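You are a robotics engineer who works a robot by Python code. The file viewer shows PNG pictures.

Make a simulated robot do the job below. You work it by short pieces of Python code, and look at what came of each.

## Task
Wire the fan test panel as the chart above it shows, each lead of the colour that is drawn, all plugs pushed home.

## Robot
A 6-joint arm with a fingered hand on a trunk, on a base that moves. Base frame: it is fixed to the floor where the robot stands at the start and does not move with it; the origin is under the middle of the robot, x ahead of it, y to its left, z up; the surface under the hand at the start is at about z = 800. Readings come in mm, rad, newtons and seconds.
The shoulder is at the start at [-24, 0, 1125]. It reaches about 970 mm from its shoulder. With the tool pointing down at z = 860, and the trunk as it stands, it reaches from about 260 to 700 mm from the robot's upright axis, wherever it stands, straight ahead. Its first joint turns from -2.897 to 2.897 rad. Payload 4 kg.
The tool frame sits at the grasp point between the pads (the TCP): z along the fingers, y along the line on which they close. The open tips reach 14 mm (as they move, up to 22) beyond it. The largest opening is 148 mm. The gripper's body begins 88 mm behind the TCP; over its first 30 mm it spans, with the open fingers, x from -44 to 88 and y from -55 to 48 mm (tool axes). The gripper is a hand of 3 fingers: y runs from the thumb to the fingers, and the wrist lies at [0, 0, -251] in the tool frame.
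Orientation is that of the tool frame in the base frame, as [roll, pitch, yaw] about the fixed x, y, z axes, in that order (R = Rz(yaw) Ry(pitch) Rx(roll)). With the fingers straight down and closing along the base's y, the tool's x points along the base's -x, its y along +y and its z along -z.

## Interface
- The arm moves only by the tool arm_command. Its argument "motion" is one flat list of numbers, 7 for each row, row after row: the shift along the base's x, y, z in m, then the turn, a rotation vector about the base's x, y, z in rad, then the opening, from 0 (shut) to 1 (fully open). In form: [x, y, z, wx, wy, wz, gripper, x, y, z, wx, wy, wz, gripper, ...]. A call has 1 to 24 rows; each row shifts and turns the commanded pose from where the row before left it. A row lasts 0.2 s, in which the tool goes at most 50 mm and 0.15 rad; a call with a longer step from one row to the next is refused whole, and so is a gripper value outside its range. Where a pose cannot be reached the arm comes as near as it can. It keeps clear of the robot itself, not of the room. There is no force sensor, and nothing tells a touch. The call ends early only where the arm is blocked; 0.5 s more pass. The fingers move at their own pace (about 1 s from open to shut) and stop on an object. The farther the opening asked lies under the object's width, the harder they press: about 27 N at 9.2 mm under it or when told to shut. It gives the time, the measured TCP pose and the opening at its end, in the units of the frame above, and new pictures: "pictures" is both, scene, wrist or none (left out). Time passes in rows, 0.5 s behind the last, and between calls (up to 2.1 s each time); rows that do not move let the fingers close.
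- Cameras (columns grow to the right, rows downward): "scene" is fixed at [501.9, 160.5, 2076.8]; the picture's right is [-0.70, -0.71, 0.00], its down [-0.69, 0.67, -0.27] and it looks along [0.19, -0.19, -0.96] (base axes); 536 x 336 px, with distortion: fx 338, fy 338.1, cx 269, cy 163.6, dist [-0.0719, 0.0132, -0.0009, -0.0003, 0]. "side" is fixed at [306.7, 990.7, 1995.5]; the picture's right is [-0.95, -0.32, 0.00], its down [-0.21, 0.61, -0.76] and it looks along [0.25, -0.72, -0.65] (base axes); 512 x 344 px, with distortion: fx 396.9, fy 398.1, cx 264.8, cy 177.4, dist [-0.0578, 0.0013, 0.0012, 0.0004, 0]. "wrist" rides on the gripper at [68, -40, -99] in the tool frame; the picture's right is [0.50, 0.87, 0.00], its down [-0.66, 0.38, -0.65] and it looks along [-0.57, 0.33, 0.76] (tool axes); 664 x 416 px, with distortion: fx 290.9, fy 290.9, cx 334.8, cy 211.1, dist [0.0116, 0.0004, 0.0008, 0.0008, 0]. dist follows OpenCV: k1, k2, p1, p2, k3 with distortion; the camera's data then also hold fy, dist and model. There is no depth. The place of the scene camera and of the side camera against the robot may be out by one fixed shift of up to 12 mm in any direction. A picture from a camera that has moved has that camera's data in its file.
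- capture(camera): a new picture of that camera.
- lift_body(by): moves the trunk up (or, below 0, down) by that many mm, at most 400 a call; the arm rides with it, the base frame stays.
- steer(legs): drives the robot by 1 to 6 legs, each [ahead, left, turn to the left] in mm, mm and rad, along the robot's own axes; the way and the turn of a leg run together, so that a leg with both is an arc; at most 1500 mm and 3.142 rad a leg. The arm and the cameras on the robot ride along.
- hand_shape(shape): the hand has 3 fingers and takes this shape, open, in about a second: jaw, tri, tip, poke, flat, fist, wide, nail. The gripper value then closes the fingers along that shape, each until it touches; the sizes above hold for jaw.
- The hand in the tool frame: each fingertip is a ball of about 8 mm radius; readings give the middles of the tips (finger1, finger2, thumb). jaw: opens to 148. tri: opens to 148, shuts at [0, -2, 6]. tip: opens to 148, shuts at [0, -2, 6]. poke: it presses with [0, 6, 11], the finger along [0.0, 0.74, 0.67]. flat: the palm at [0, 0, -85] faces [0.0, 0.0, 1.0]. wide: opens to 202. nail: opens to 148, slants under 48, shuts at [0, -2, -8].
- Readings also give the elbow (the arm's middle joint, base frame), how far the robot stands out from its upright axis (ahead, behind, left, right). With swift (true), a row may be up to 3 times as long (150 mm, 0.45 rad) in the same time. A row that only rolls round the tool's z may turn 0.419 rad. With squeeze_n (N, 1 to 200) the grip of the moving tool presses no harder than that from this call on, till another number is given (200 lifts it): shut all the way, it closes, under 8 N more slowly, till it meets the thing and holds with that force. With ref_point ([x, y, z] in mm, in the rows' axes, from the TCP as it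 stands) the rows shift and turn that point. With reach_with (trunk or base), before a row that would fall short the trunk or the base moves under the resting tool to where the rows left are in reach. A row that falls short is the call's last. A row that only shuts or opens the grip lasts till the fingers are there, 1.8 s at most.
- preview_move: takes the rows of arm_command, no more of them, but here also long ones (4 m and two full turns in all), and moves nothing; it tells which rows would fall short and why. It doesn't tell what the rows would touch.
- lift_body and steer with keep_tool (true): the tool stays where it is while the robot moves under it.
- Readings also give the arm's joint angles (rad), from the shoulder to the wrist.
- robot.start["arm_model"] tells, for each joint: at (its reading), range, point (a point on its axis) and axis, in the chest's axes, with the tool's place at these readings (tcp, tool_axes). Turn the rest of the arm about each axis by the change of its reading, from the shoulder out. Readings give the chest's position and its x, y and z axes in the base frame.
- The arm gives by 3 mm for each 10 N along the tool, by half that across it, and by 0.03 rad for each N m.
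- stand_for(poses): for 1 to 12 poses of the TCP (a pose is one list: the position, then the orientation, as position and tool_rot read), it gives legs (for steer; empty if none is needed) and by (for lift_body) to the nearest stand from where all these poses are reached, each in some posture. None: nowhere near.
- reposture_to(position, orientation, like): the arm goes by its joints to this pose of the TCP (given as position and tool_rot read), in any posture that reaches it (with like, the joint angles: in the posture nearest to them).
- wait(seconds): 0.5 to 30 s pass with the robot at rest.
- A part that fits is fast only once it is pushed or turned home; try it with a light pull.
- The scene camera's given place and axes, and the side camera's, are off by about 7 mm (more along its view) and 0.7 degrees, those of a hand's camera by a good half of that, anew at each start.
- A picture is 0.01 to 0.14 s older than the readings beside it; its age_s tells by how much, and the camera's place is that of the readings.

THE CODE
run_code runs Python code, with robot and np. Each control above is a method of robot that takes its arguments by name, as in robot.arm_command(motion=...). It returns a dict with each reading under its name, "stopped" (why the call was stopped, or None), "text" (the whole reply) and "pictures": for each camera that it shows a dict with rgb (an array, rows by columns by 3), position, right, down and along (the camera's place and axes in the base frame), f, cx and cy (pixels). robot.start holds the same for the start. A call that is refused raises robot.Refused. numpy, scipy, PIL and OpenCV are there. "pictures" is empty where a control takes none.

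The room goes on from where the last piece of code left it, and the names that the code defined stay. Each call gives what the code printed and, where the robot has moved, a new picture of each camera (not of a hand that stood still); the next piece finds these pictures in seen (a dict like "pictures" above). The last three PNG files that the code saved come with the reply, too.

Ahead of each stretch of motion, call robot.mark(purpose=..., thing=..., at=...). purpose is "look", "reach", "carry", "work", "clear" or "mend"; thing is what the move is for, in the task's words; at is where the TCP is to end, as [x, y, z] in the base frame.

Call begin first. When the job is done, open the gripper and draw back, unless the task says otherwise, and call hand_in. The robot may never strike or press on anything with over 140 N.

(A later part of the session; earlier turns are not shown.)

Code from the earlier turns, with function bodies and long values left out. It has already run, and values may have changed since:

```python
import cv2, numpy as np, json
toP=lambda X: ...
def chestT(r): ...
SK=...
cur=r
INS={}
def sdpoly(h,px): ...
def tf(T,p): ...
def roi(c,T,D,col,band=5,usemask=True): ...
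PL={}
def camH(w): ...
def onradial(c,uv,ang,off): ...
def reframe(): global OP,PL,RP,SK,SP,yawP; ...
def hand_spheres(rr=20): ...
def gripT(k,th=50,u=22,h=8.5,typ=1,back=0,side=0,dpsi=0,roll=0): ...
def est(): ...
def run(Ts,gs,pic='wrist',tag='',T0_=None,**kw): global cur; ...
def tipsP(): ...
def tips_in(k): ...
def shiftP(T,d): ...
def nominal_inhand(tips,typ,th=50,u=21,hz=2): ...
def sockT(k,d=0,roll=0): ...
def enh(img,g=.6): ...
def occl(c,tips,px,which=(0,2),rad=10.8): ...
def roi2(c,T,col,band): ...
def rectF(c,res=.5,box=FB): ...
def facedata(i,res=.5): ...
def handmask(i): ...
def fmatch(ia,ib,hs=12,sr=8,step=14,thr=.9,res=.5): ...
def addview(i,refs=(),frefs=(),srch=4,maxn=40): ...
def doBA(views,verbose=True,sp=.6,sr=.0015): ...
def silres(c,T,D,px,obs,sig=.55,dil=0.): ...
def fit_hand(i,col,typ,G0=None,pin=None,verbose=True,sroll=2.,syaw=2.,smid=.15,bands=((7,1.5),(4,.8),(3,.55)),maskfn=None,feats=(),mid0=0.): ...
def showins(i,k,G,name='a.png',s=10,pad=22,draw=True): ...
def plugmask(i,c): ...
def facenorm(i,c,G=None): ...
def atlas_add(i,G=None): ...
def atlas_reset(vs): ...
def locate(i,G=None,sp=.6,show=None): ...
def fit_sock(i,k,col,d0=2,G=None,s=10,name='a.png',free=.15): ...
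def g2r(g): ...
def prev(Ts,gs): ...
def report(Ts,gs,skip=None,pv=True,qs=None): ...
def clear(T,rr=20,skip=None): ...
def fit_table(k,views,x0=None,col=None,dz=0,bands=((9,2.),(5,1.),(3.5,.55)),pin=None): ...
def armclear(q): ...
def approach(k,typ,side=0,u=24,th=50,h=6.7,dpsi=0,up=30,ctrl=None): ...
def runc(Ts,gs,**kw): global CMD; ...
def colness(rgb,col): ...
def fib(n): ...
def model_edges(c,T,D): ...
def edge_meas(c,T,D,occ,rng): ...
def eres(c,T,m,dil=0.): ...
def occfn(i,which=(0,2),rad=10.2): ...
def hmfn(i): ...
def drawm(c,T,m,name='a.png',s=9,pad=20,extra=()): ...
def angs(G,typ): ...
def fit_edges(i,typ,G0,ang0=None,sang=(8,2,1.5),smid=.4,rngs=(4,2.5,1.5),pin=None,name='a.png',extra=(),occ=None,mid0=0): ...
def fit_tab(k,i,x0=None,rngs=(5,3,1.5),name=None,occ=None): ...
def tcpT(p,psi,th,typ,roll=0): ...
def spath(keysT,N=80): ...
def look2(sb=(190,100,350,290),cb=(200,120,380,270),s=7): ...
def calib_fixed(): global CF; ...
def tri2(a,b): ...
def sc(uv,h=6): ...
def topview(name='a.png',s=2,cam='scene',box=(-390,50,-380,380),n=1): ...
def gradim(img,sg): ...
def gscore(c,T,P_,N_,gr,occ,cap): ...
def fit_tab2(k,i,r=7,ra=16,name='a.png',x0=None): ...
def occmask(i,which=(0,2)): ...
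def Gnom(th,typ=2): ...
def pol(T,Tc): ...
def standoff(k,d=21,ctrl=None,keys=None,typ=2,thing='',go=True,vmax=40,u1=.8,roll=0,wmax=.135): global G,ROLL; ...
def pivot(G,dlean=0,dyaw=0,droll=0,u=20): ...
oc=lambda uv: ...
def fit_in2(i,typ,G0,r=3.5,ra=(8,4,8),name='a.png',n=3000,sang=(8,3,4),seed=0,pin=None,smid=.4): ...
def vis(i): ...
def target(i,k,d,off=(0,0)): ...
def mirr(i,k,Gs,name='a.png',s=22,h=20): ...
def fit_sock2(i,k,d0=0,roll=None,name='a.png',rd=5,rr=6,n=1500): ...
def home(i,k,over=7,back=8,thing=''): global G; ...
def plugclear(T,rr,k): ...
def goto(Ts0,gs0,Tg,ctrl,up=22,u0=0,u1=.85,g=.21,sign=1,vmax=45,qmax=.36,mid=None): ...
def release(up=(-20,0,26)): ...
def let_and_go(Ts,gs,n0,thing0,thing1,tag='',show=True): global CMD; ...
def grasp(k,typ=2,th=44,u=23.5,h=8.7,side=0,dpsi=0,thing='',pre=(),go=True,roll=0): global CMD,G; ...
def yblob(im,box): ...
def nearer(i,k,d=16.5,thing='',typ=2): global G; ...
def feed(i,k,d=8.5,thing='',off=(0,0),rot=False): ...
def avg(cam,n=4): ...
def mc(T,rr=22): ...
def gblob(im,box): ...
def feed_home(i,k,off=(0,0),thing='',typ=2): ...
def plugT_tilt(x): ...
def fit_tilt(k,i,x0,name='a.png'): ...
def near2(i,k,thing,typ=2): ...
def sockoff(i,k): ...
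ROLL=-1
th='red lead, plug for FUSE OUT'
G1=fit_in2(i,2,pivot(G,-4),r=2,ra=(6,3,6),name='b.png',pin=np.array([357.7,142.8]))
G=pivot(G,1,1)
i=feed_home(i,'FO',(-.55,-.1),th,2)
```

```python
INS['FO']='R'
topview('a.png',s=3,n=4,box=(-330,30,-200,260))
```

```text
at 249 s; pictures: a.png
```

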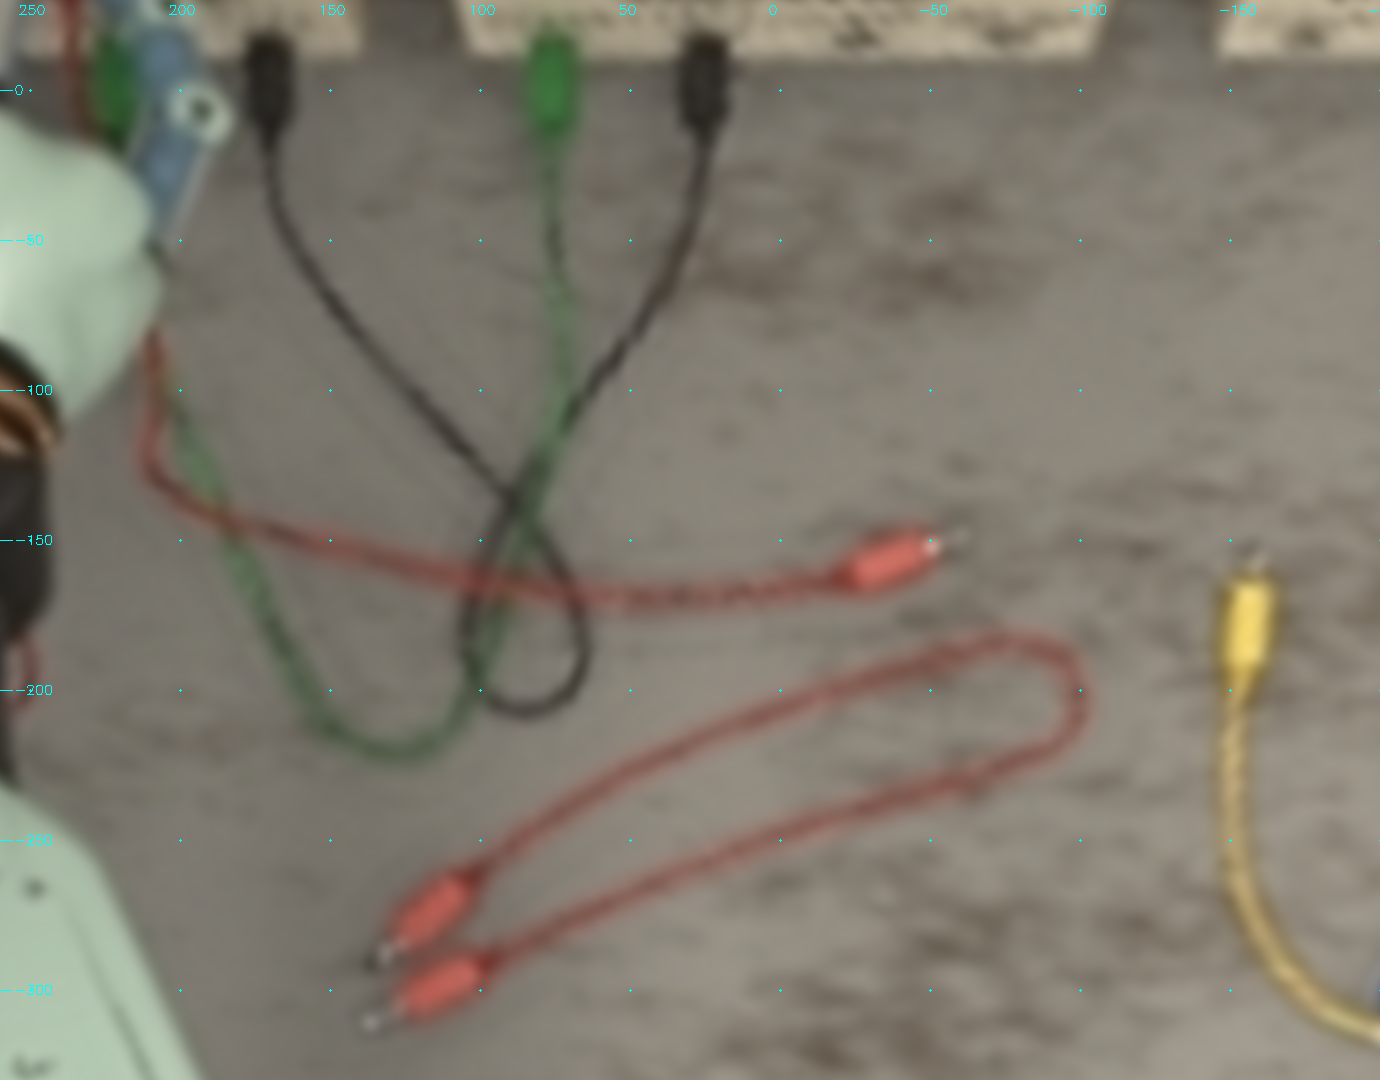

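```python
PL['R3a']=np.array([-152.,-50.,-70.])
Tc=chestT(cur)
for typ in (1,2):
    for dpsi in (0,8):
        T=gripT('R3a',th=43,u=24,h=8.7,typ=typ,dpsi=dpsi); print(typ,dpsi,pol(T,Tc),mc(T))
    for p,psi in [([-150,-10,900],-50),([-130,40,980],-25),([-90,80,1025],-8)]:
        print('   ',pol(tcpT(p,psi,52,typ,-5),Tc))
Ts0,gs0=release(); gs0=[.14,.17,.19]
for typ in (1,2):
    Tg=gripT('R3a',th=43,u=23.5,h=24,typ=typ,back=6)
    Ts,gs=goto(Ts0,gs0,Tg,[[-150,170,1080],[-190,20,980]],up=16,u1=.9)
    report(Ts,gs,pv=False)
    print([tuple(np.round(toP(T[:3,3])).astype(int)) for T in Ts])
    print([pol(T,Tc) for T in Ts])
```

```text
1 0 58/-58/-60 ('mC', (88.3, 14))
1 8 51/-62/-62 ('mC', (95.8, 14))
    56/-72/-69
    41/-71/-91
    29/-56/-119
2 0 X58/-58/-180 ('mC', (66.3, 34))
2 8 X51/-62/178 ('mC', (74.2, 34))
    56/-72/171
    41/-71/149
    29/-56/121
33 rows; q end [-14.  20.  98. -57.  59. -61.] max step [2. 4. 2. 3. 2. 8.] margin [135.  83.  43.  87.  54.  30.]
clear {'table': (18.7, 0, 32), 'up': (5.5, 0, 0), 'FI': (2.1, 22, 0), 'FO': (-5.2, 10, 0)}
[(np.int64(-24), np.int64(199), np.int64(1038)), (np.int64(-30), np.int64(199), np.int64(1039)), (np.int64(-50), np.int64(200), np.int64(1065)), (np.int64(-61), np.int64(196), np.int64(1066)), (np.int64(-75), np.int64(190), np.int64(1066)), (np.int64(-86), np.int64(183), np.int64(1065)), (np.int64(-95), np.int64(176), np.int64(1063)), (np.int64(-104), np.int64(169), np.int64(1061)), (np.int64(-111), np.int64(161), np.int64(1057)), (np.int64(-117), np.int64(154), np.int64(1054)), (np.int64(-123), np.int64(147), np.int64(1050)), (np.int64(-129), np.int64(139), np.int64(1045)), (np.int64(-134), np.int64(132), np.int64(1041)), (np.int64(-139), np.int64(124), np.int64(1036)), (np.int64(-143), np.int64(117), np.int64(1030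)), (np.int64(-147), np.int64(109), np.int64(1025)), (np.int64(-150), np.int64(101), np.int64(1019)), (np.int64(-154), np.int64(93), np.int64(1012)), (np.int64(-157), np.int64(85), np.int64(1006)), (np.int64(-159), np.int64(77), np.int64(999)), (np.int64(-162), np.int64(69), np.int64(991)), (np.int64(-164), np.int64(61), np.int64(983)), (np.int64(-166), np.int64(53), np.int64(975)), (np.int64(-168), np.int64(44), np.int64(965)), (np.int64(-169), np.int64(36), np.int64(955)), (np.int64(-170), np.int64(27), np.int64(944)), (np.int64(-170), np.int64(17), np.int64(932)), (np.int64(-170), np.int64(8), np.int64(918)), (np.int64(-169), np.int64(-3), np.int64(902)), (np.int64(-165), np.int64(-18), np.int64(873)), (np.int64(-161), np.int64(-26), np.int64(853)), (np.int64(-161), np.int64(-26), np.int64(842)), (np.int64(-161), np.int64(-26), np.int64(837))]
['33/-76/142', '33/-77/142', '35/-74/139', '36/-73/134', '37/-73/127', '38/-72/119', '39/-71/111', '40/-70/103', '41/-70/95', '42/-69/87', '43/-68/79', '44/-68/71', '45/-67/63', '46/-66/56', '47/-65/48', '48/-65/40', '49/-64/32', '50/-63/24', '51/-63/17', '51/-62/9', '52/-61/1', '53/-61/-7', '54/-60/-14', '55/-59/-22', '56/-58/-29', '57/-58/-37', '58/-57/-44', '59/-56/-52', '60/-56/-59', '61/-55/-63', '61/-55/-63', '60/-56/-62', '59/-57/-61']
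Traceback (most recent call last):
  File "code157", line 11, in <module>
    Ts,gs=goto(Ts0,gs0,Tg,[[-150,170,1080],[-190,20,980]],up=16,u1=.9)
          ~~~~^^^^^^^^^^^^^^^^^^^^^^^^^^^^^^^^^^^^^^^^^^^^^^^^^^^^^^^^
  File "code86", line 10, in goto
    Ta=Ts0[-1] if Ts0 else CMD; qa=track(Ts0)[-1] if Ts0 else qnow(); T1=shiftP(Tg,[0,0,up]); qb=pick_sol(T1,qa,sign)
                                                                                                 ~~~~~~~~^^^^^^^^^^^^
  File "code10", line 58, in pick_sol
    return min(ss,key=lambda s:np.abs(s-qref).sum())
ValueError: min() iterable argument is empty
at 249 s; pictures: none, as the robot has not moved
```

```python
for th_ in (36,40,43,47):
    for dpsi in (-8,0,8,12):
        print(th_,dpsi,[pol(gripT('R3a',th=th_,u=24,h=8.7,typ=2,dpsi=dpsi,roll=r),Tc) for r in (-10,-5,0,5,10)])
```

```text
36 -8 ['71/-41/165', '66/-43/170', 'X60/-46/175', 'X55/-49/-179', 'X51/-53/-172']
36 0 ['65/-45/162', '60/-46/166', '54/-49/171', 'X49/-52/177', 'X44/-57/-176']
36 8 ['59/-48/158', '54/-50/163', '48/-52/168', 'X43/-55/173', 'X38/-60/-180']
36 12 ['56/-50/157', '51/-51/161', '45/-54/166', '40/-57/171', 'X35/-62/178']
40 -8 ['72/-45/168', 'X67/-47/174', 'X62/-50/179', 'X58/-53/-175', '54/-57/-168']
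40 0 ['66/-49/166', '61/-51/171', 'X56/-54/177', 'X52/-58/-177', '47/-62/-170']
40 8 ['60/-53/163', '55/-55/168', 'X50/-58/174', 'X45/-62/-180', '41/-67/-172']
40 12 ['57/-55/162', '52/-57/167', 'X47/-60/173', 'X42/-64/179', 'X37/-70/-173']
43 -8 ['73/-49/171', 'X68/-51/176', 'X64/-53/-178', '60/-56/-171', '56/-60/-164']
43 0 ['67/-53/169', 'X62/-55/174', 'X58/-58/-180', 'X54/-61/-173', '50/-66/-166']
43 8 ['60/-57/167', 'X56/-59/172', 'X51/-62/178', 'X47/-66/-175', '43/-72/-167']
43 12 ['57/-59/166', '53/-62/172', 'X48/-65/178', 'X44/-69/-175', '40/-75/-167']
47 -8 ['X74/-52/174', 'X70/-54/180', 'X66/-57/-174', '63/-60/-168', '60/-64/-161']
47 0 ['X68/-57/173', 'X64/-59/179', 'X60/-62/-175', '56/-66/-168', '53/-70/-161']
47 8 ['62/-62/172', 'X58/-64/178', 'X54/-68/-176', '50/-72/-169', '47/-77/-161']
47 12 ['59/-65/172', 'X55/-67/177', 'X51/-71/-176', '47/-75/-169', '44/-80/-161']
at 249 s; pictures: none, as the robot has not moved
```

```python
Tg=gripT('R3a',th=38,u=23.5,h=24,typ=2,back=6,dpsi=8,roll=-5)
Ts,gs=goto(Ts0,gs0,Tg,[[-110,120,1085],[-175,0,990]],up=16,u1=.9)
fmt=lambda Ts:[np.round(toP(T[:3,3])).astype(int).tolist() for T in Ts]
print(fmt(Ts)); print([pol(T,Tc) for T in Ts])
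r=let_and_go(Ts,gs,3,'red plug in FUSE OUT','red lead, plug for LAMP IN','over R3a')
if r:
    j,i=r; locate(j); fit_sock2(j,'FO',rd=1,name='b.png'); locate(i); fit_tab2('R3a',i,8,16); print(PL['R3a'],tips_in('R3a'))
```

```text
[[-24, 199, 1038], [-30, 199, 1039], [-50, 200, 1065], [-64, 180, 1068], [-86, 148, 1064], [-104, 120, 1053], [-118, 95, 1039], [-131, 71, 1022], [-141, 49, 1001], [-150, 29, 977], [-157, 9, 947], [-161, -9, 911], [-161, -22, 872], [-159, -26, 852], [-159, -26, 842], [-159, -26, 836]]
['33/-76/142', '33/-77/142', '35/-74/139', '36/-72/140', '39/-70/143', '42/-67/146', '45/-64/149', '47/-61/152', '50/-58/154', '52/-56/157', '55/-53/160', '57/-51/162', '57/-50/162', '57/-50/162', '56/-51/164', '56/-51/164']
after letting go {'table': (16.0, 20, 13), 'up': (27.0, 0, 0), 'FI': (18.9, 20, 0), 'FO': (17.9, 10, 0)}
16 rows; q end [-12.  19.  98. -51.  56. 164.] max step [2. 5. 4. 3. 3. 3.] margin [136.  84.  46.  87.  58.   8.]
clear {'table': (17.2, 20, 15), 'up': (5.5, 0, 0), 'FI': (2.1, 22, 0), 'FO': (-5.2, 10, 0)}
every row is in reach
view 96 t 250.6 TCP_P [ -50.1  199.8 1065. ] err [-0.4 -0.4 -0.1] [-0.26 -0.4   0.26] q [-28.   8.  90. -75.  35. 140.] w 26.8 [[16.3, 8.8, 4.0], [-17.0, 10.9, 5.5], [0.9, -19.7, 4.9]]
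view 97 t 253.6 TCP_P [-157.7  -27.9  835.3] err [ 1.  -1.6 -1.1] [-0.29 -0.06  0.13] q [-12.  19.  98. -52.  56. 164.] w 31.8 [[20.5, 11.4, 5.5], [-21.1, 11.9, 5.3], [0.5, -23.5, 5.9]]
locate: nudge [0.9  0.67 0.56] pts 3620 rms 0.110
plug in FO gap 0.15 off 0.11 -0.12 roll -3.9 pitch -0.5 yaw -0.2 n 29 rms 0.49
overlay origin [275  99] scale 9
few face points
score 0.50 [-155.3  -52.7  -74. ]
R3a [-154.6  -50.8  -69.6] n 57 rms 0.46
overlay origin [256 110] scale 7
[-154.59631977  -50.75922704  -69.58154958] [[ -1.1   9.2  45.1]
 [-25.9 -17.4  25. ]
 [-30.3  23.7  21.5]]
at 254 s; pictures: scene, wrist, side, b.png, a.png
```

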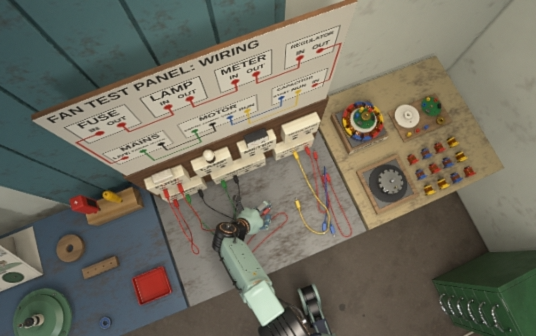

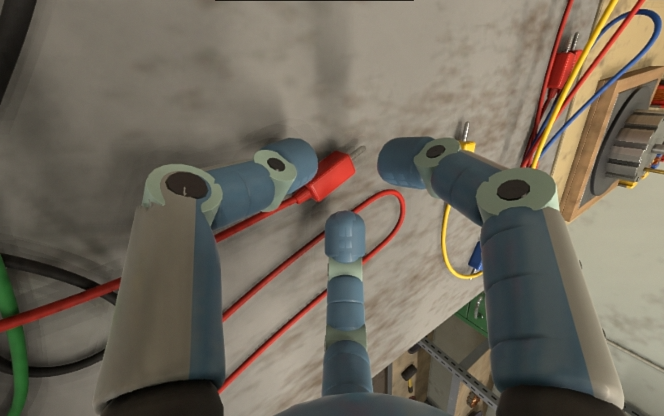

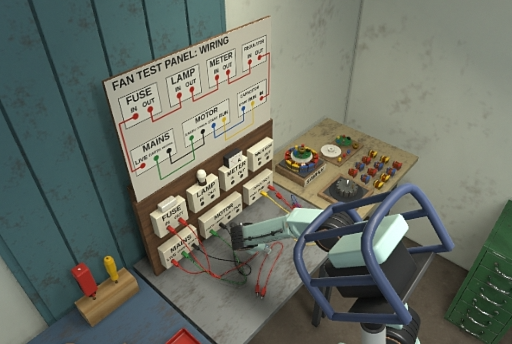

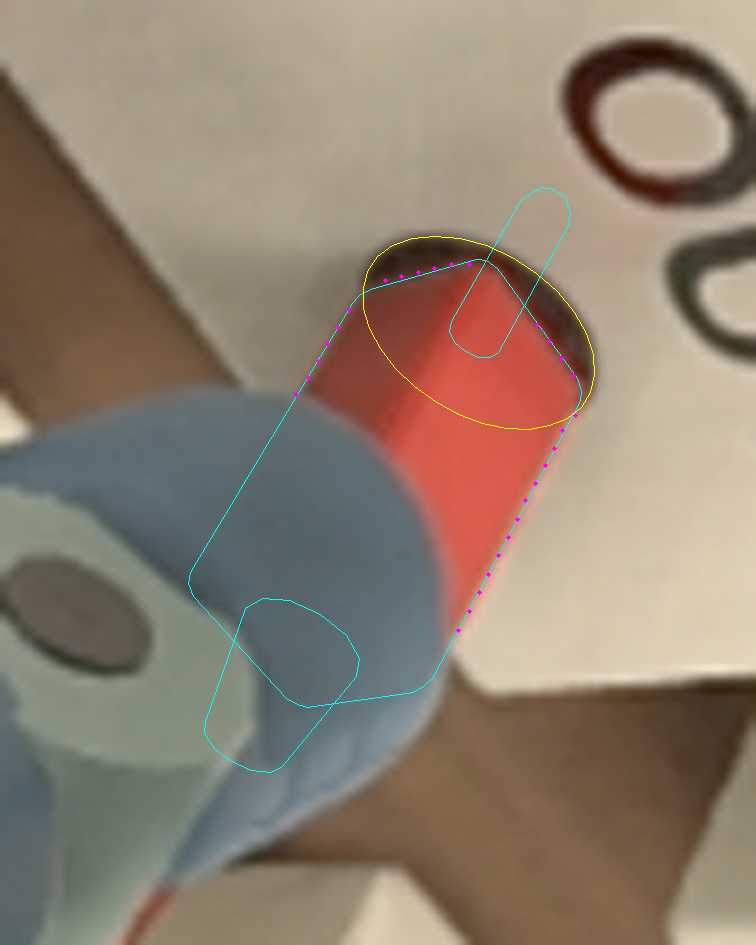

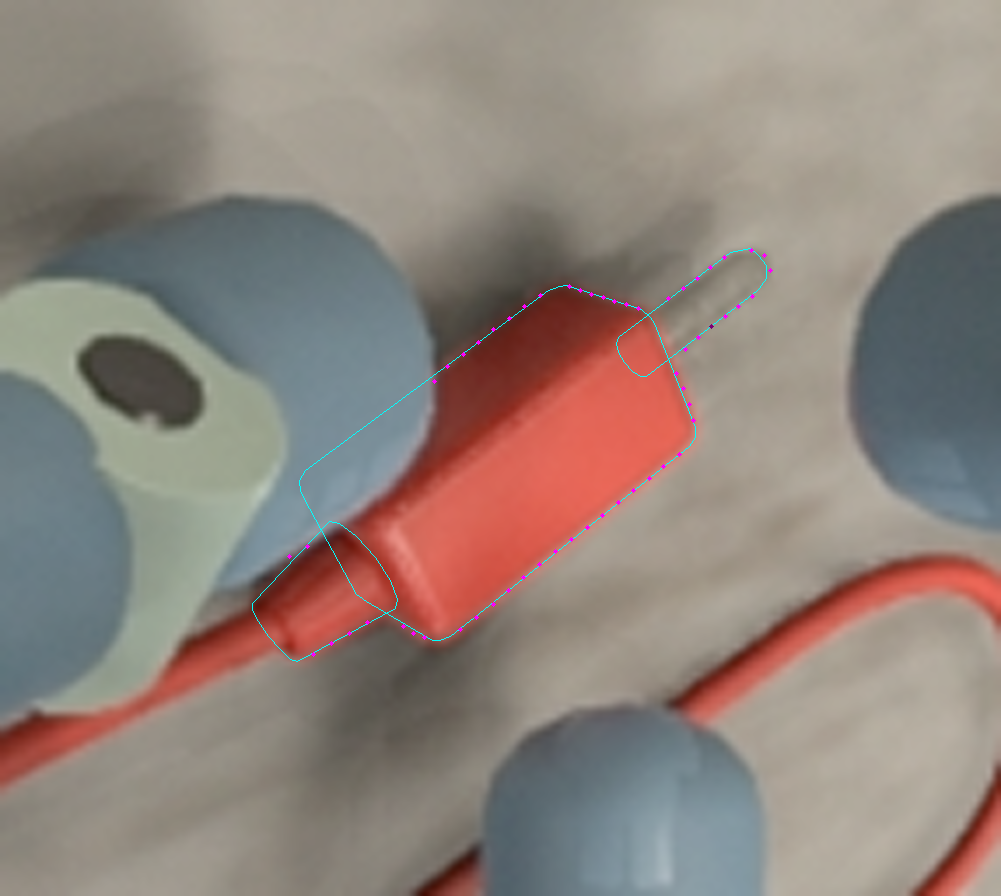

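```python
th='red lead, plug for LAMP IN'
i=grasp('R3a',typ=2,th=39.5,u=24,h=9.0,side=0,dpsi=7,roll=-4.5,thing=th)
```

```text
6 rows; q end [-12.  20. 100. -55.  54. 169.] max step [0. 0. 1. 1. 1. 2.] margin [152.  98.  47. 109.  60.   3.]
clear {'table': (0.9, 20, 3)}
every row is in reach
view 98 t 255.3 TCP_P [-160.9  -31.8  819.6] err [ 0.1 -1.3  2. ] [-0.8  -0.4   0.16] q [-12.  20. 100. -56.  54. 170.] w 14.8 [[4.2, 2.2, -0.1], [-11.6, 8.8, 5.0], [0.5, -10.3, 3.4]]
[[-16.5   1.6  22.4]
 [-19.4 -13.2  12.9]
 [-22.5   9.2  12.9]]
score 0.49 [42.3 -3.6  3.9]
in hand: lean,roll,yaw [41.3  1.   3.9] tips in plug [[-17.8, 2.8, 15.1], [-21.3, -10.9, 4.2], [-23.2, 11.6, 6.4]] pin tip [13.51 13.54 32.01] n 31 rms 0.48
overlay origin [286 126] scale 9
at 255 s; pictures: scene, wrist, side, a.png
```

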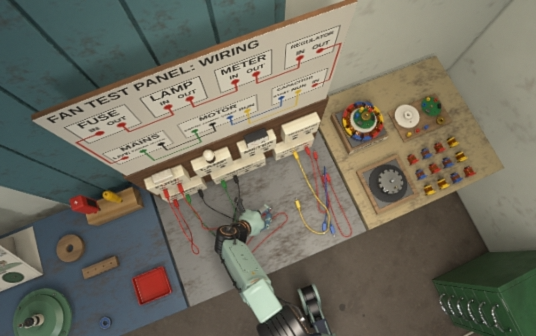

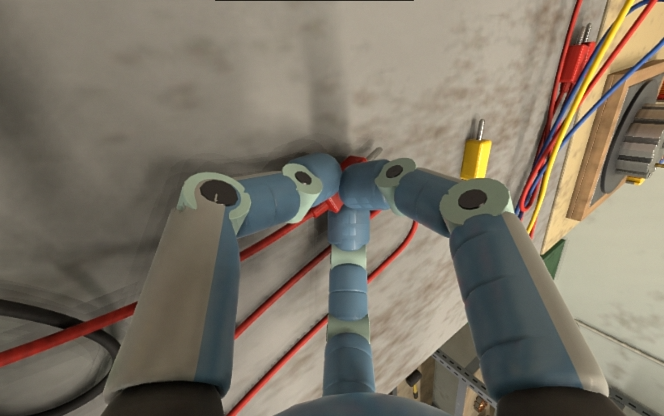

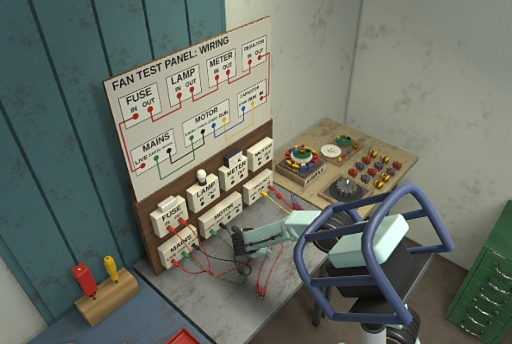

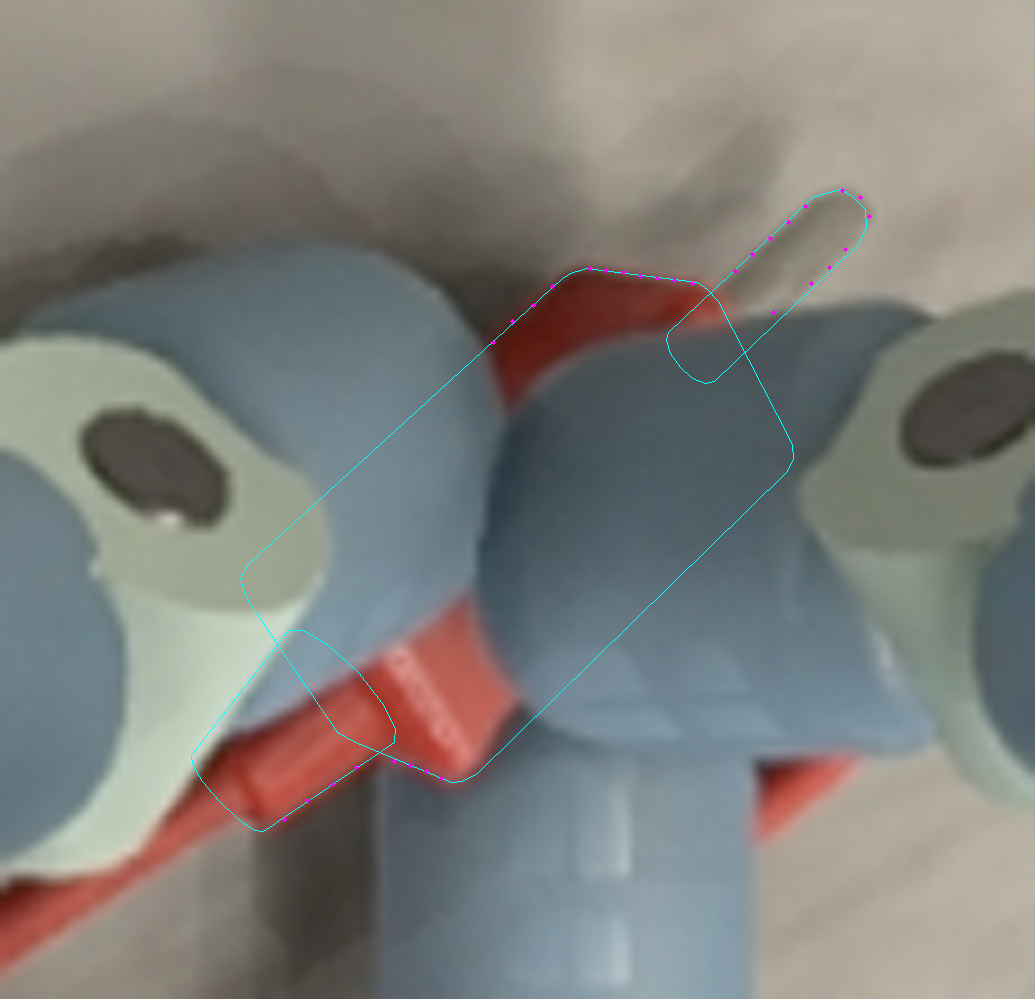

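```python
G=pivot(G,+10,-2)
i=standoff('LI',d=22,keys=[tcpT([-158,-26,860],-56,40,2,-6),tcpT([-135,20,950],-32,45,2,-7),tcpT([-95,72,1018],-8,50,2,-6)],typ=2,thing=th,roll=-5,vmax=40,wmax=.148)
if i: sockoff(i,'LI')
```

```text
at home {'table': (222.4, 20), 'low': (94.0, 20), 'up': (3.6, 0), 'board': (39.6, 0), 'right': (458.5, 14), 'cI': (342.9, 14), 'mC': (157.0, 12), 'cR': (302.2, 14), 'neut': (152.0, 22), 'earth': (168.5, 22), 'mE': (149.5, 10), 'live': (194.6, 23), 'FI': (97.2, 24), 'FO': (53.8, 24)} 24/-18/73
13 rows; q end [-10.   5.  90. -20.  22.  76.] max step [ 2.  4.  3. 13.  6. 16.] margin [148.  84.  44. 103.  61.   7.]
clear {'table': (22.8, 20, 0), 'up': (25.6, 0, 12)}
every row is in reach
view 99 t 258.4 TCP_P [ -45.3   95.3 1038.4] err [ 0.1 -2.2 -1.1] [-0.02 -0.45  0.29] q [-10.   5.  91. -20.  21.  75.] w 14.2 [[3.8, 1.7, 1.4], [-11.8, 8.6, 4.6], [0.0, -11.9, 4.6]]
score 0.49 [48.8  0.6  2. ]
in hand: lean,roll,yaw [47.6  0.   1.5] tips in plug [[-17.8, 2.1, 13.9], [-21.9, -11.8, 4.3], [-22.5, 11.9, 4.3]] pin tip [11.97  9.84 34.19] n 32 rms 0.81
overlay origin [286 123] scale 9
locate: nudge [-0.06  0.51  0.34] pts 1545 rms 0.117
overlay origin [284 102] scale 10
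plug face vs socket [-22.85   1.03   0.35] pin tip [-8.93  2.26  1.27] roll,pitch,yaw [-4.7 -3.8  5. ]
socket seen at [-0.56 -0.08] R 8.53 n 45 rms 0.07
at 259 s; pictures: scene, wrist, side, b.png, a.png
```

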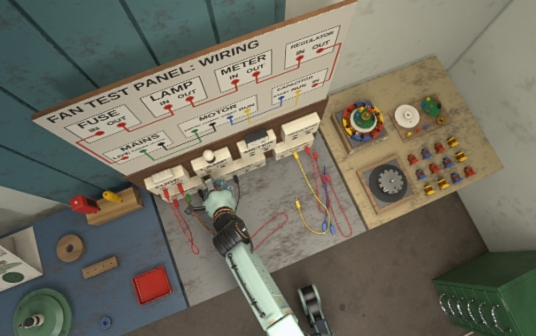

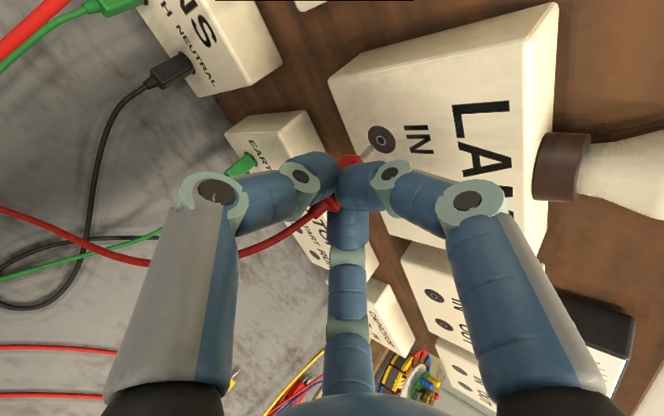

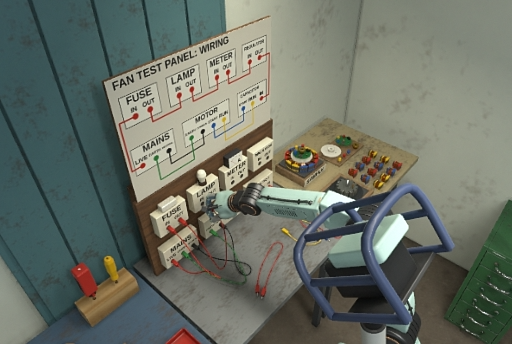

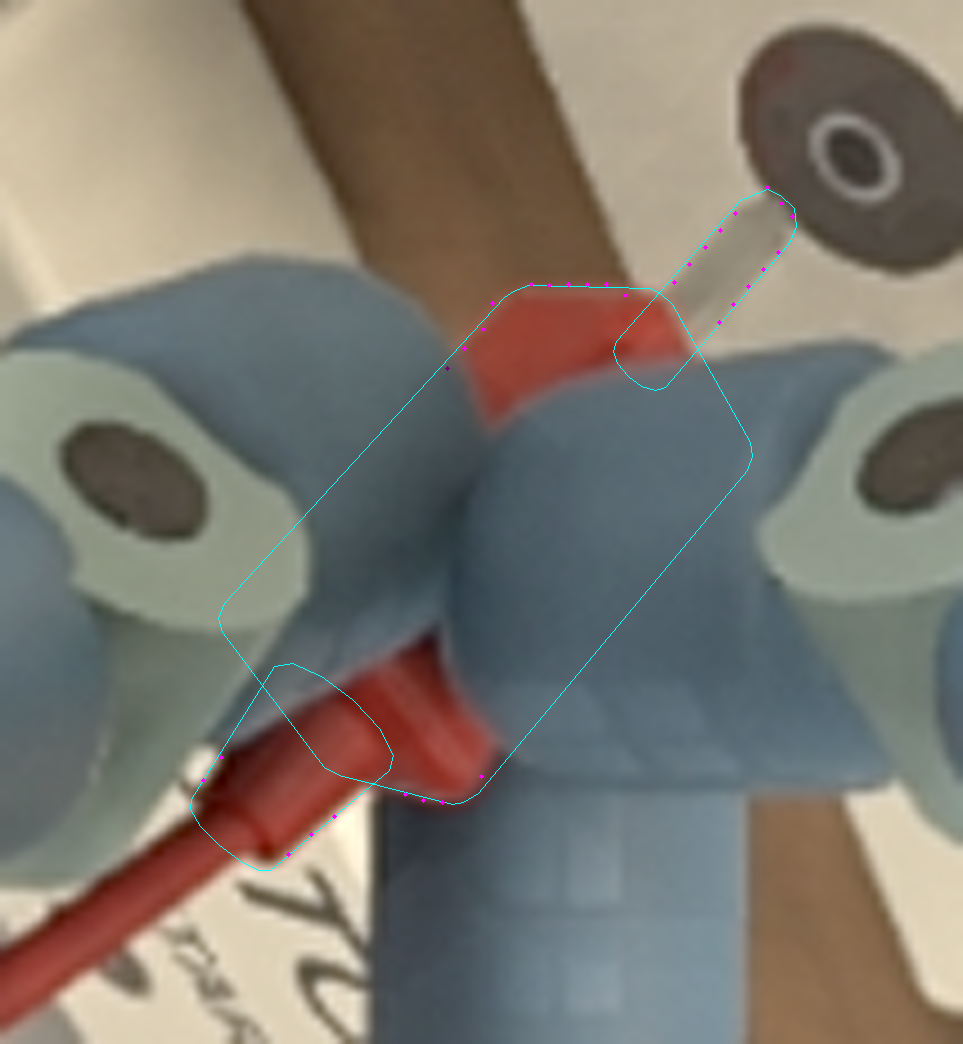

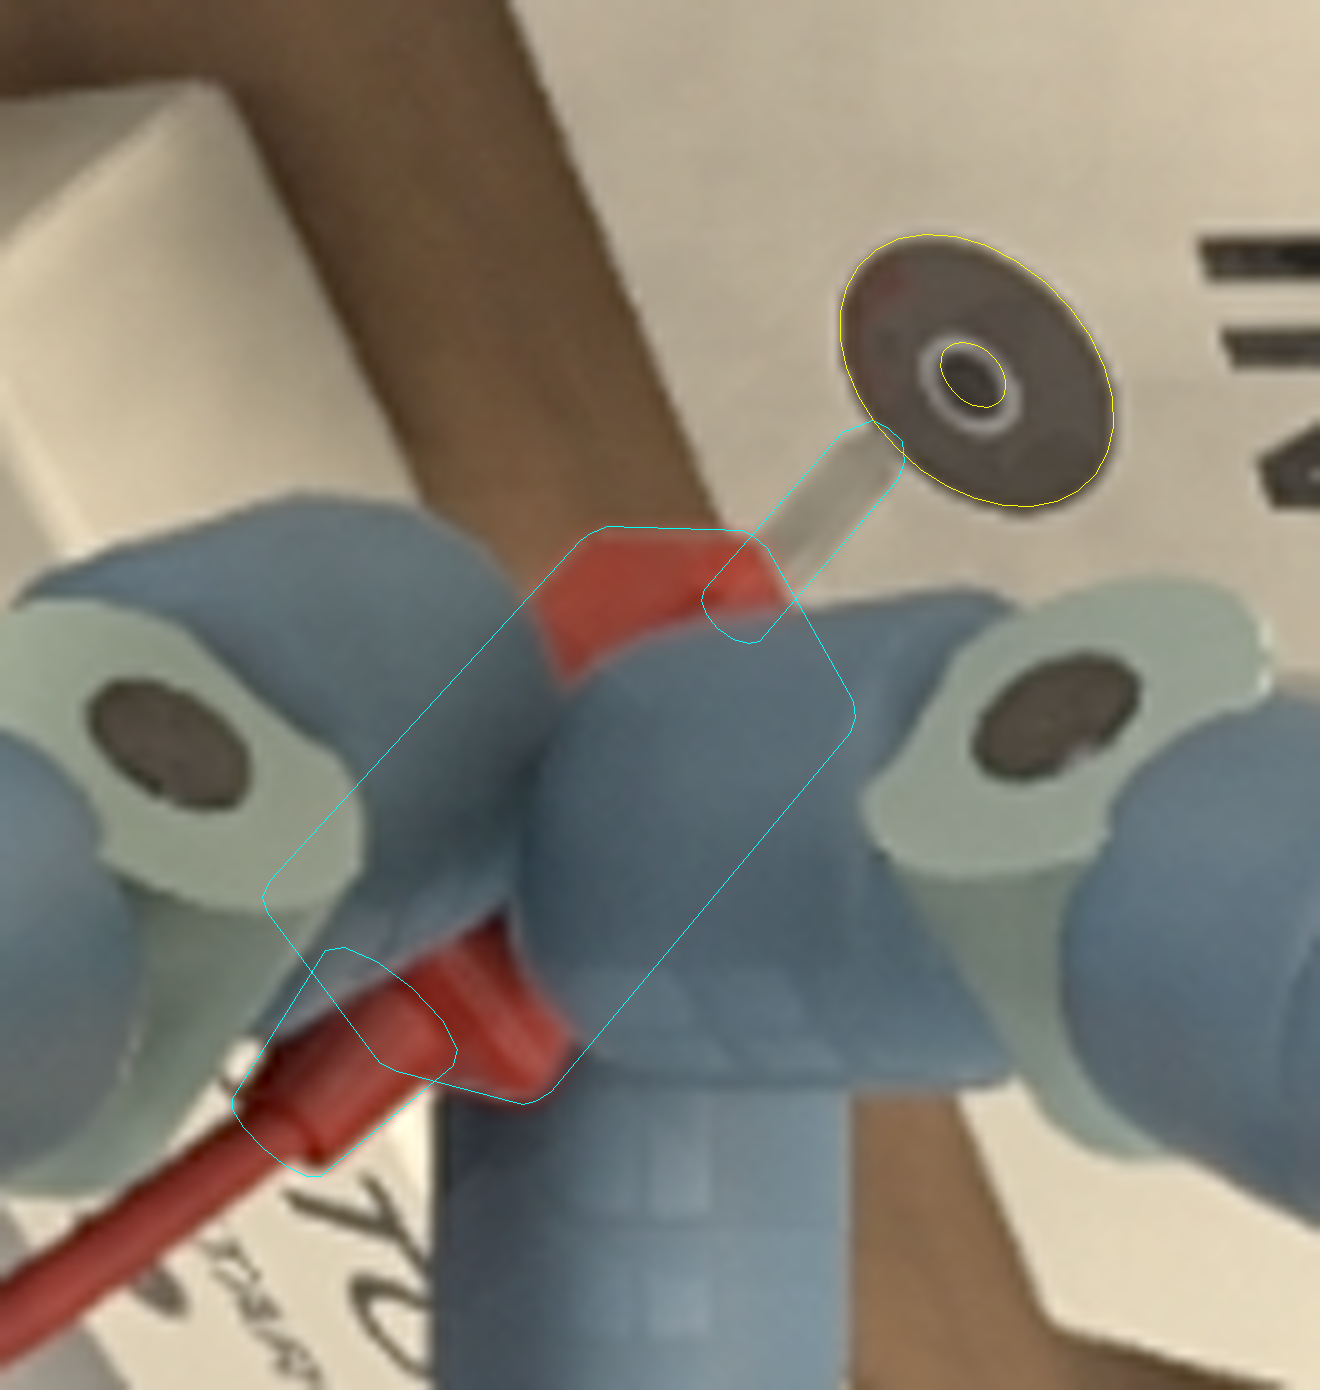

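```python
atlas_add(i,G)
SK['LI']=(SK['LI'][0]-.56,SK['LI'][1]-.08)
G=pivot(G,1.5,.8)
print(clear(sockT('LI',0,ROLL)@np.linalg.inv(G),14)['up'])
i=near2(i,'LI',th,2); sockoff(i,'LI')
```

```text
(1.2, 2)
3 rows; q end [-12.   7.  85. -29.  30.  88.] max step [1. 1. 2. 4. 4. 6.] margin [152.  90.  58. 135.  85.  84.]
clear {'up': (17.3, 2, 2)}
every row is in reach
view 100 t 259.7 TCP_P [ -37.    96.7 1040.3] err [ 1.3 -1.2 -0.1] [ 0.02 -0.55 -0.02] q [-12.   7.  86. -30.  29.  89.] w 13.7 [[2.0, 0.7, 0.1], [-11.7, 6.9, 5.1], [0.0, -11.9, 4.6]]
locate: nudge [-0.17  0.13  0.01] pts 2096 rms 0.044
score 0.50 [52.1 -0.6  3.4]
in hand: lean,roll,yaw [53.4  0.9  3.4] tips in plug [[-20.8, 1.4, 13.7], [-21.3, -10.7, 3.5], [-22.5, 11.4, 4.7]] pin tip [ 8.56  8.77 36.  ] n 31 rms 0.58
overlay origin [291 115] scale 9
plug face vs socket [-16.14  -0.27  -1.18] pin tip [-2.19 -1.08 -2.13] roll,pitch,yaw [-6.1  3.9 -3.3]
with the earlier fit [-1.26  0.43  0.68]
socket seen at [ 0.16 -0.12] R 8.60 n 44 rms 0.15
at 260 s; pictures: scene, wrist, side, a.png, b.png
```

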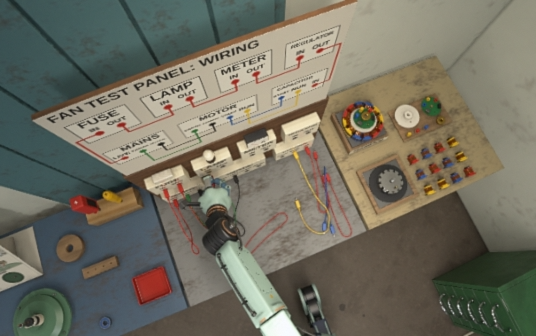

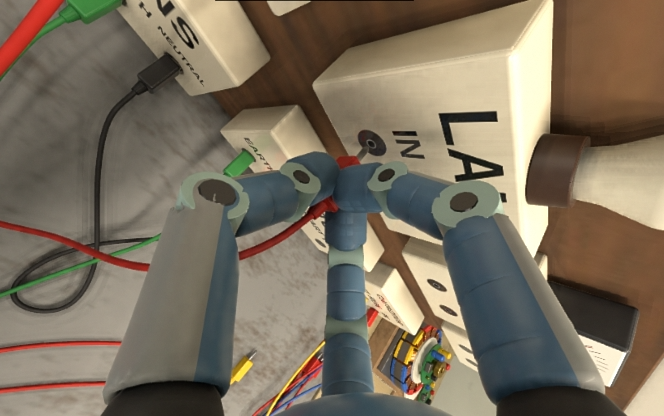

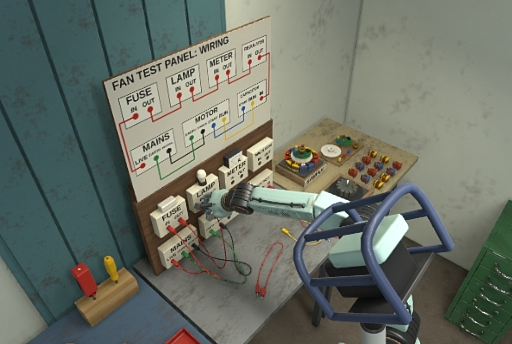

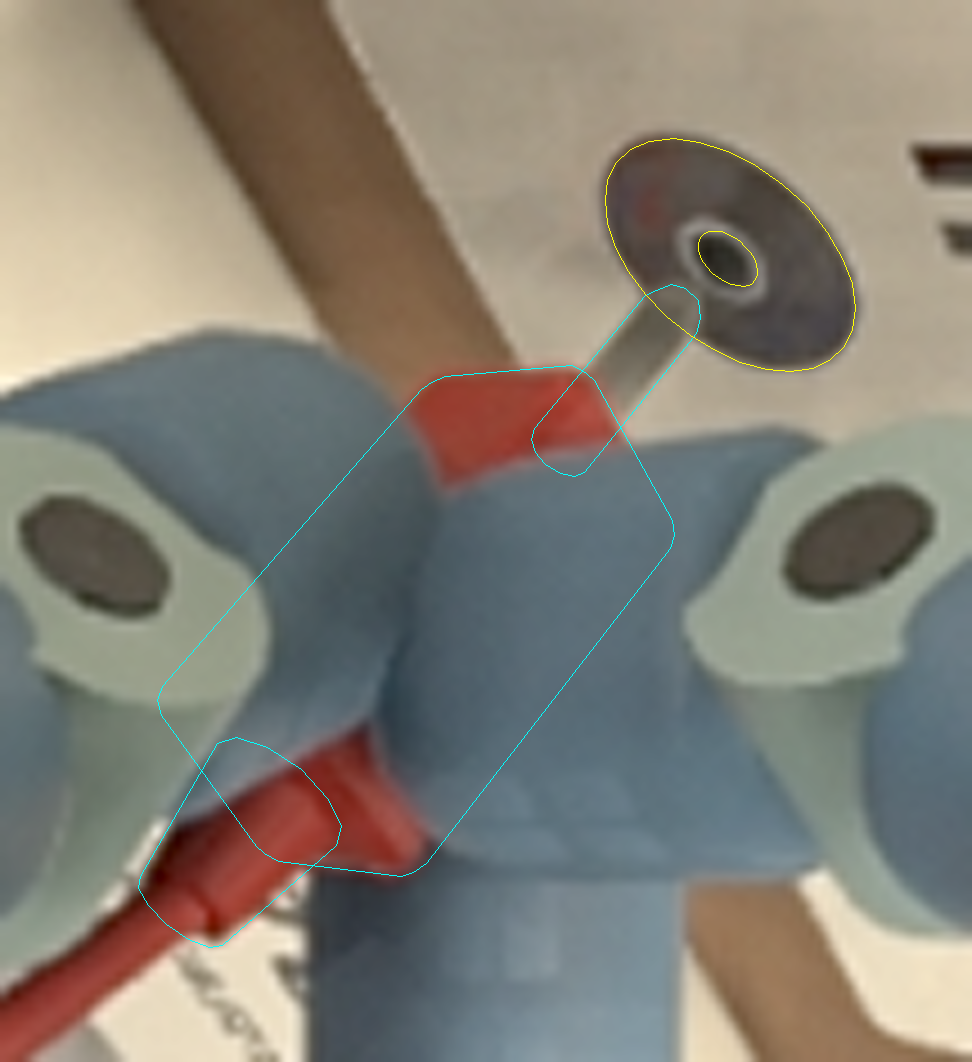

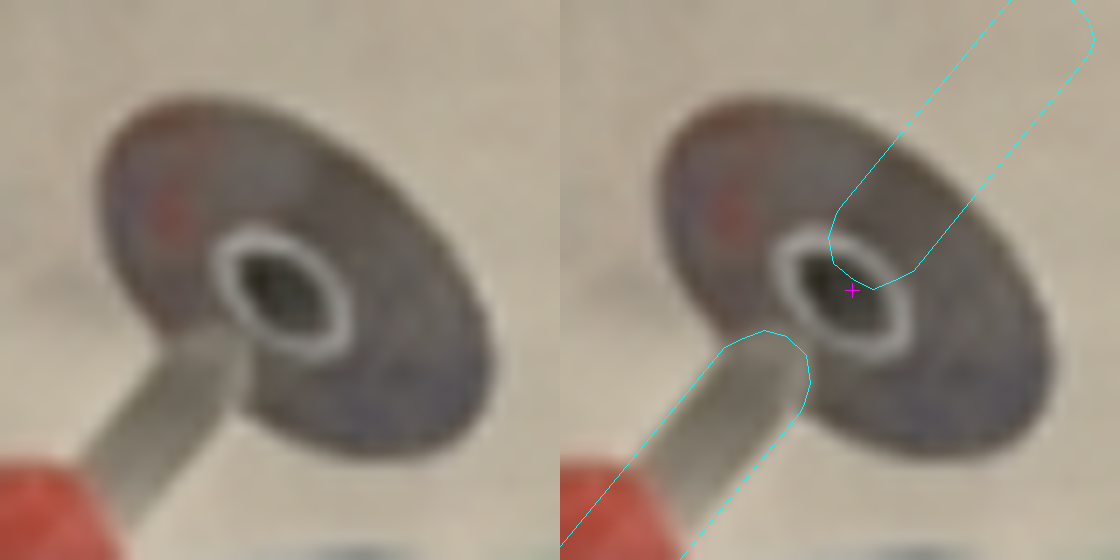

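```python
G=pivot(G,1,0)
G0_=G.copy(); i=nearer(i,'LI',d=16.0,thing=th,typ=2); sockoff(i,'LI')
E=np.linalg.inv(sockT('LI'))@vis(i)@G0_; print('with the earlier fit',np.round(tf(E,[14,0,0]),2))
```

```text
3 rows; q end [-11.   5.  92. -31.  19.  88.] max step [1. 1. 2. 0. 3. 1.] margin [152.  89.  55. 133.  89.  84.]
clear {'up': (18.6, 2, 0)}
every row is in reach
view 101 t 260.7 TCP_P [ -38.8   94.8 1039.3] err [ 0.7 -1.9 -0.8] [-0.24 -0.36 -0.17] q [-11.   5.  92. -32.  19.  89.] w 13.8 [[2.0, 0.7, 0.1], [-11.7, 6.9, 5.1], [0.0, -11.9, 4.6]]
locate: nudge [0.24 0.65 0.14] pts 2442 rms 0.048
score 0.47 [52.7 -0.   3.2]
in hand: lean,roll,yaw [52.8 -0.3  2.8] tips in plug [[-20.6, 1.7, 13.7], [-21.4, -10.6, 3.7], [-22.4, 11.5, 4.5]] pin tip [ 8.96  8.56 35.86] n 31 rms 0.67
overlay origin [291 116] scale 9
plug face vs socket [-16.29  -0.03  -0.2 ] pin tip [-2.3   0.11  0.11] roll,pitch,yaw [-4.  -1.3  0.6]
socket seen at [ 0.11 -0.15] R 8.58 n 44 rms 0.25
with the earlier fit [-2.3  -0.35 -0.72]
at 261 s; pictures: scene, wrist, side, a.png, b.png
```

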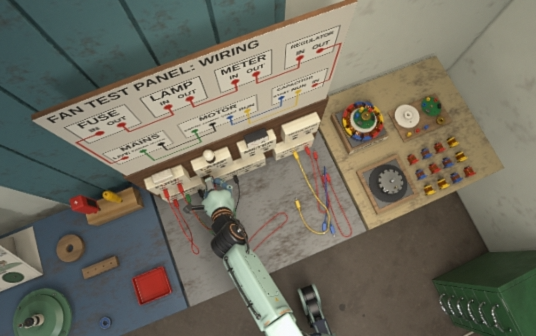

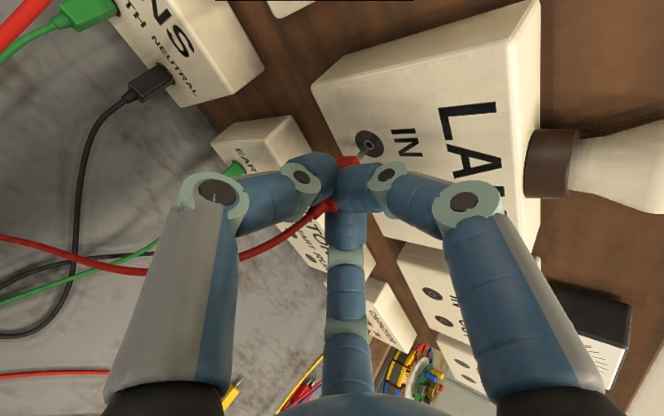

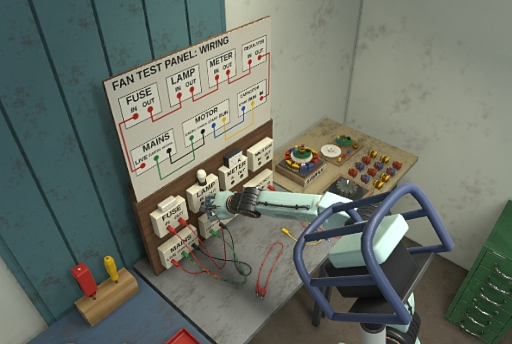

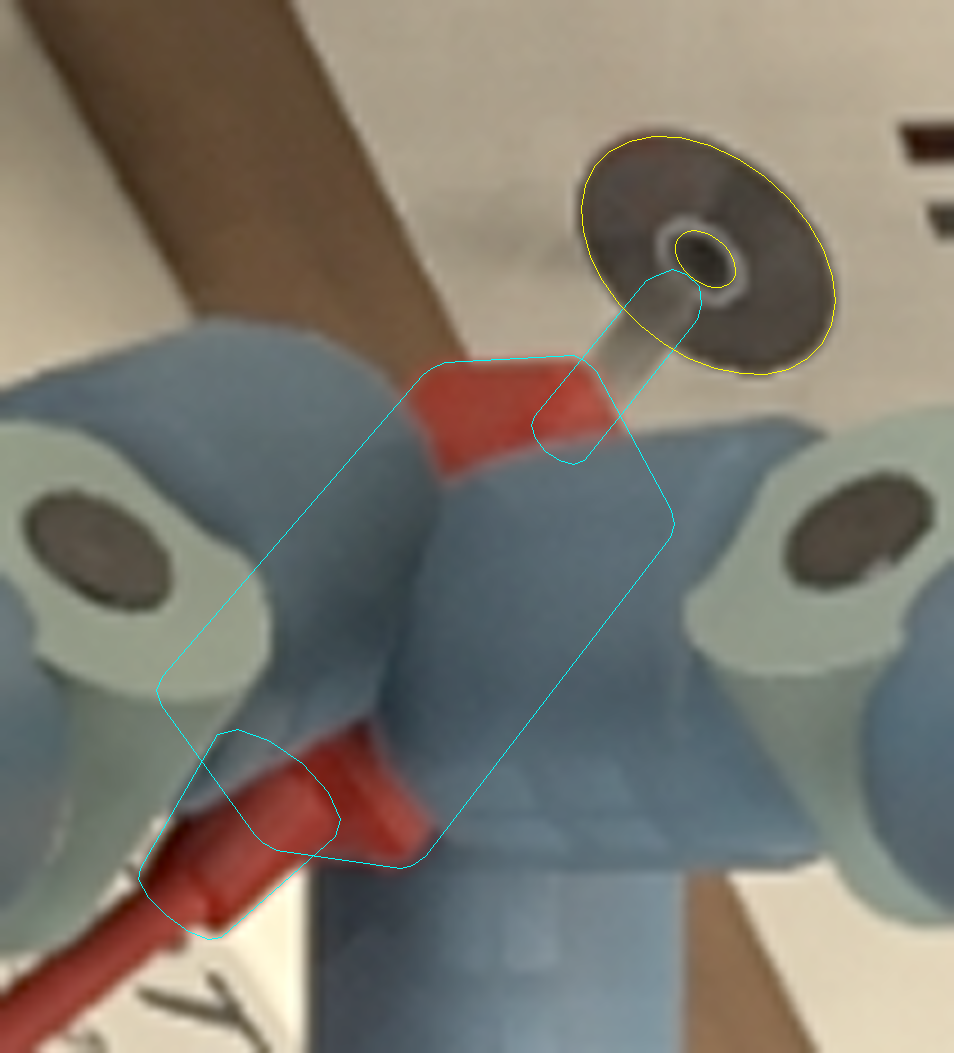

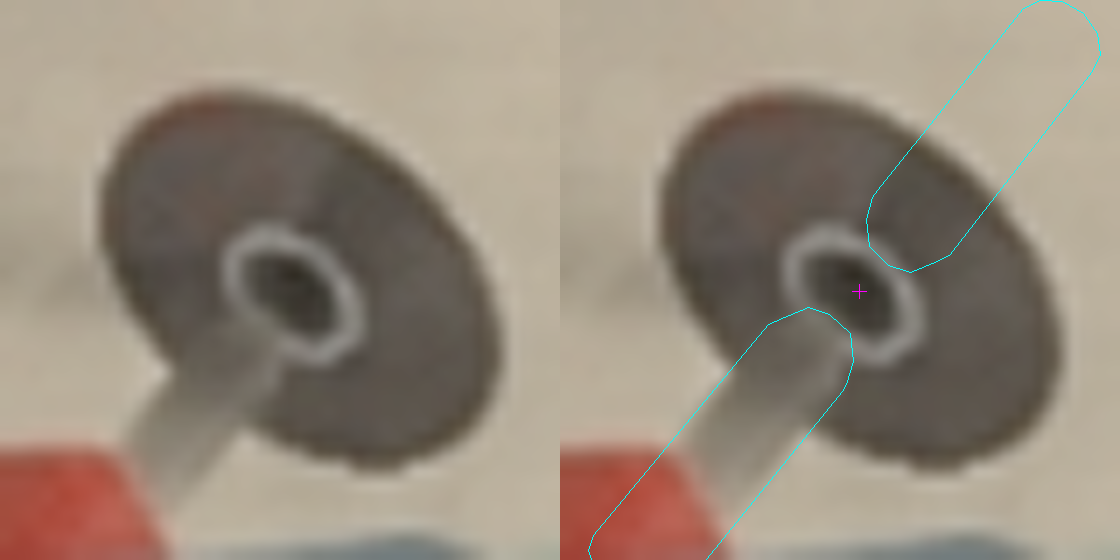

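```python
i=feed_home(i,'LI',(.4,.4),th,2)
```

```text
4 rows; q end [-11.   6.  90. -29.  20.  87.] max step [0. 0. 1. 2. 1. 1.] margin [153.  89.  56. 134.  95.  84.]
clear {'up': (12.2, 0, 3)}
every row is in reach
view 102 t 262.1 TCP_P [ -31.8   95.7 1041.2] err [-0.1 -1.2  0.7] [-0.2  -0.29 -0.11] q [-10.   6.  90. -31.  20.  88.] w 14.1 [[0.9, -0.5, -0.5], [-11.7, 6.9, 5.1], [0.0, -11.9, 4.6]]
locate: nudge [-0.08  0.21 -0.26] pts 2279 rms 0.067
overlay origin [291 125] scale 9
plug face vs socket [-9.63  0.45  1.24] pin tip [4.37 0.6  1.53] roll,pitch,yaw [-4.  -1.2  0.6]
score 0.42 [52.6  1.3  0.7]
in hand: lean,roll,yaw [53.9  1.7  2.2] tips in plug [[-21.3, 1.6, 12.3], [-20.5, -10.8, 2.8], [-21.4, 11.3, 4.3]] pin tip [ 8.67  7.84 35.12] n 23 rms 0.77
lag -1.1 face now [-10.6   0.7   1.4]
7 rows; q end [-10.   8.  88. -28.  20.  86.] max step [0. 1. 2. 2. 1. 2.] margin [154.  91.  59. 136.  94.  86.]
clear {'up': (-3.6, 0, 2), 'board': (32.4, 0, 2)}
every row is in reach
view 103 t 264.0 TCP_P [ -22.9   95.7 1039.8] err [ 1.4 -1.2 -0.6] [-0.23 -0.51  0.25] q [-10.   8.  89. -29.  19.  86.] w 14.8 [[0.9, -0.5, -0.5], [-11.7, 6.9, 5.1], [0.0, -11.9, 4.6]]
locate: nudge [0.3  0.67 0.84] pts 2244 rms 0.089
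by the hand [-0.3  1.1  1.1]
plug in LI gap -0.02 off 0.04 0.07 roll 0.7 pitch -1.2 yaw 0.4 n 17 rms 0.63
overlay origin [285 126] scale 9
at 264 s; pictures: scene, wrist, side, a.png
```

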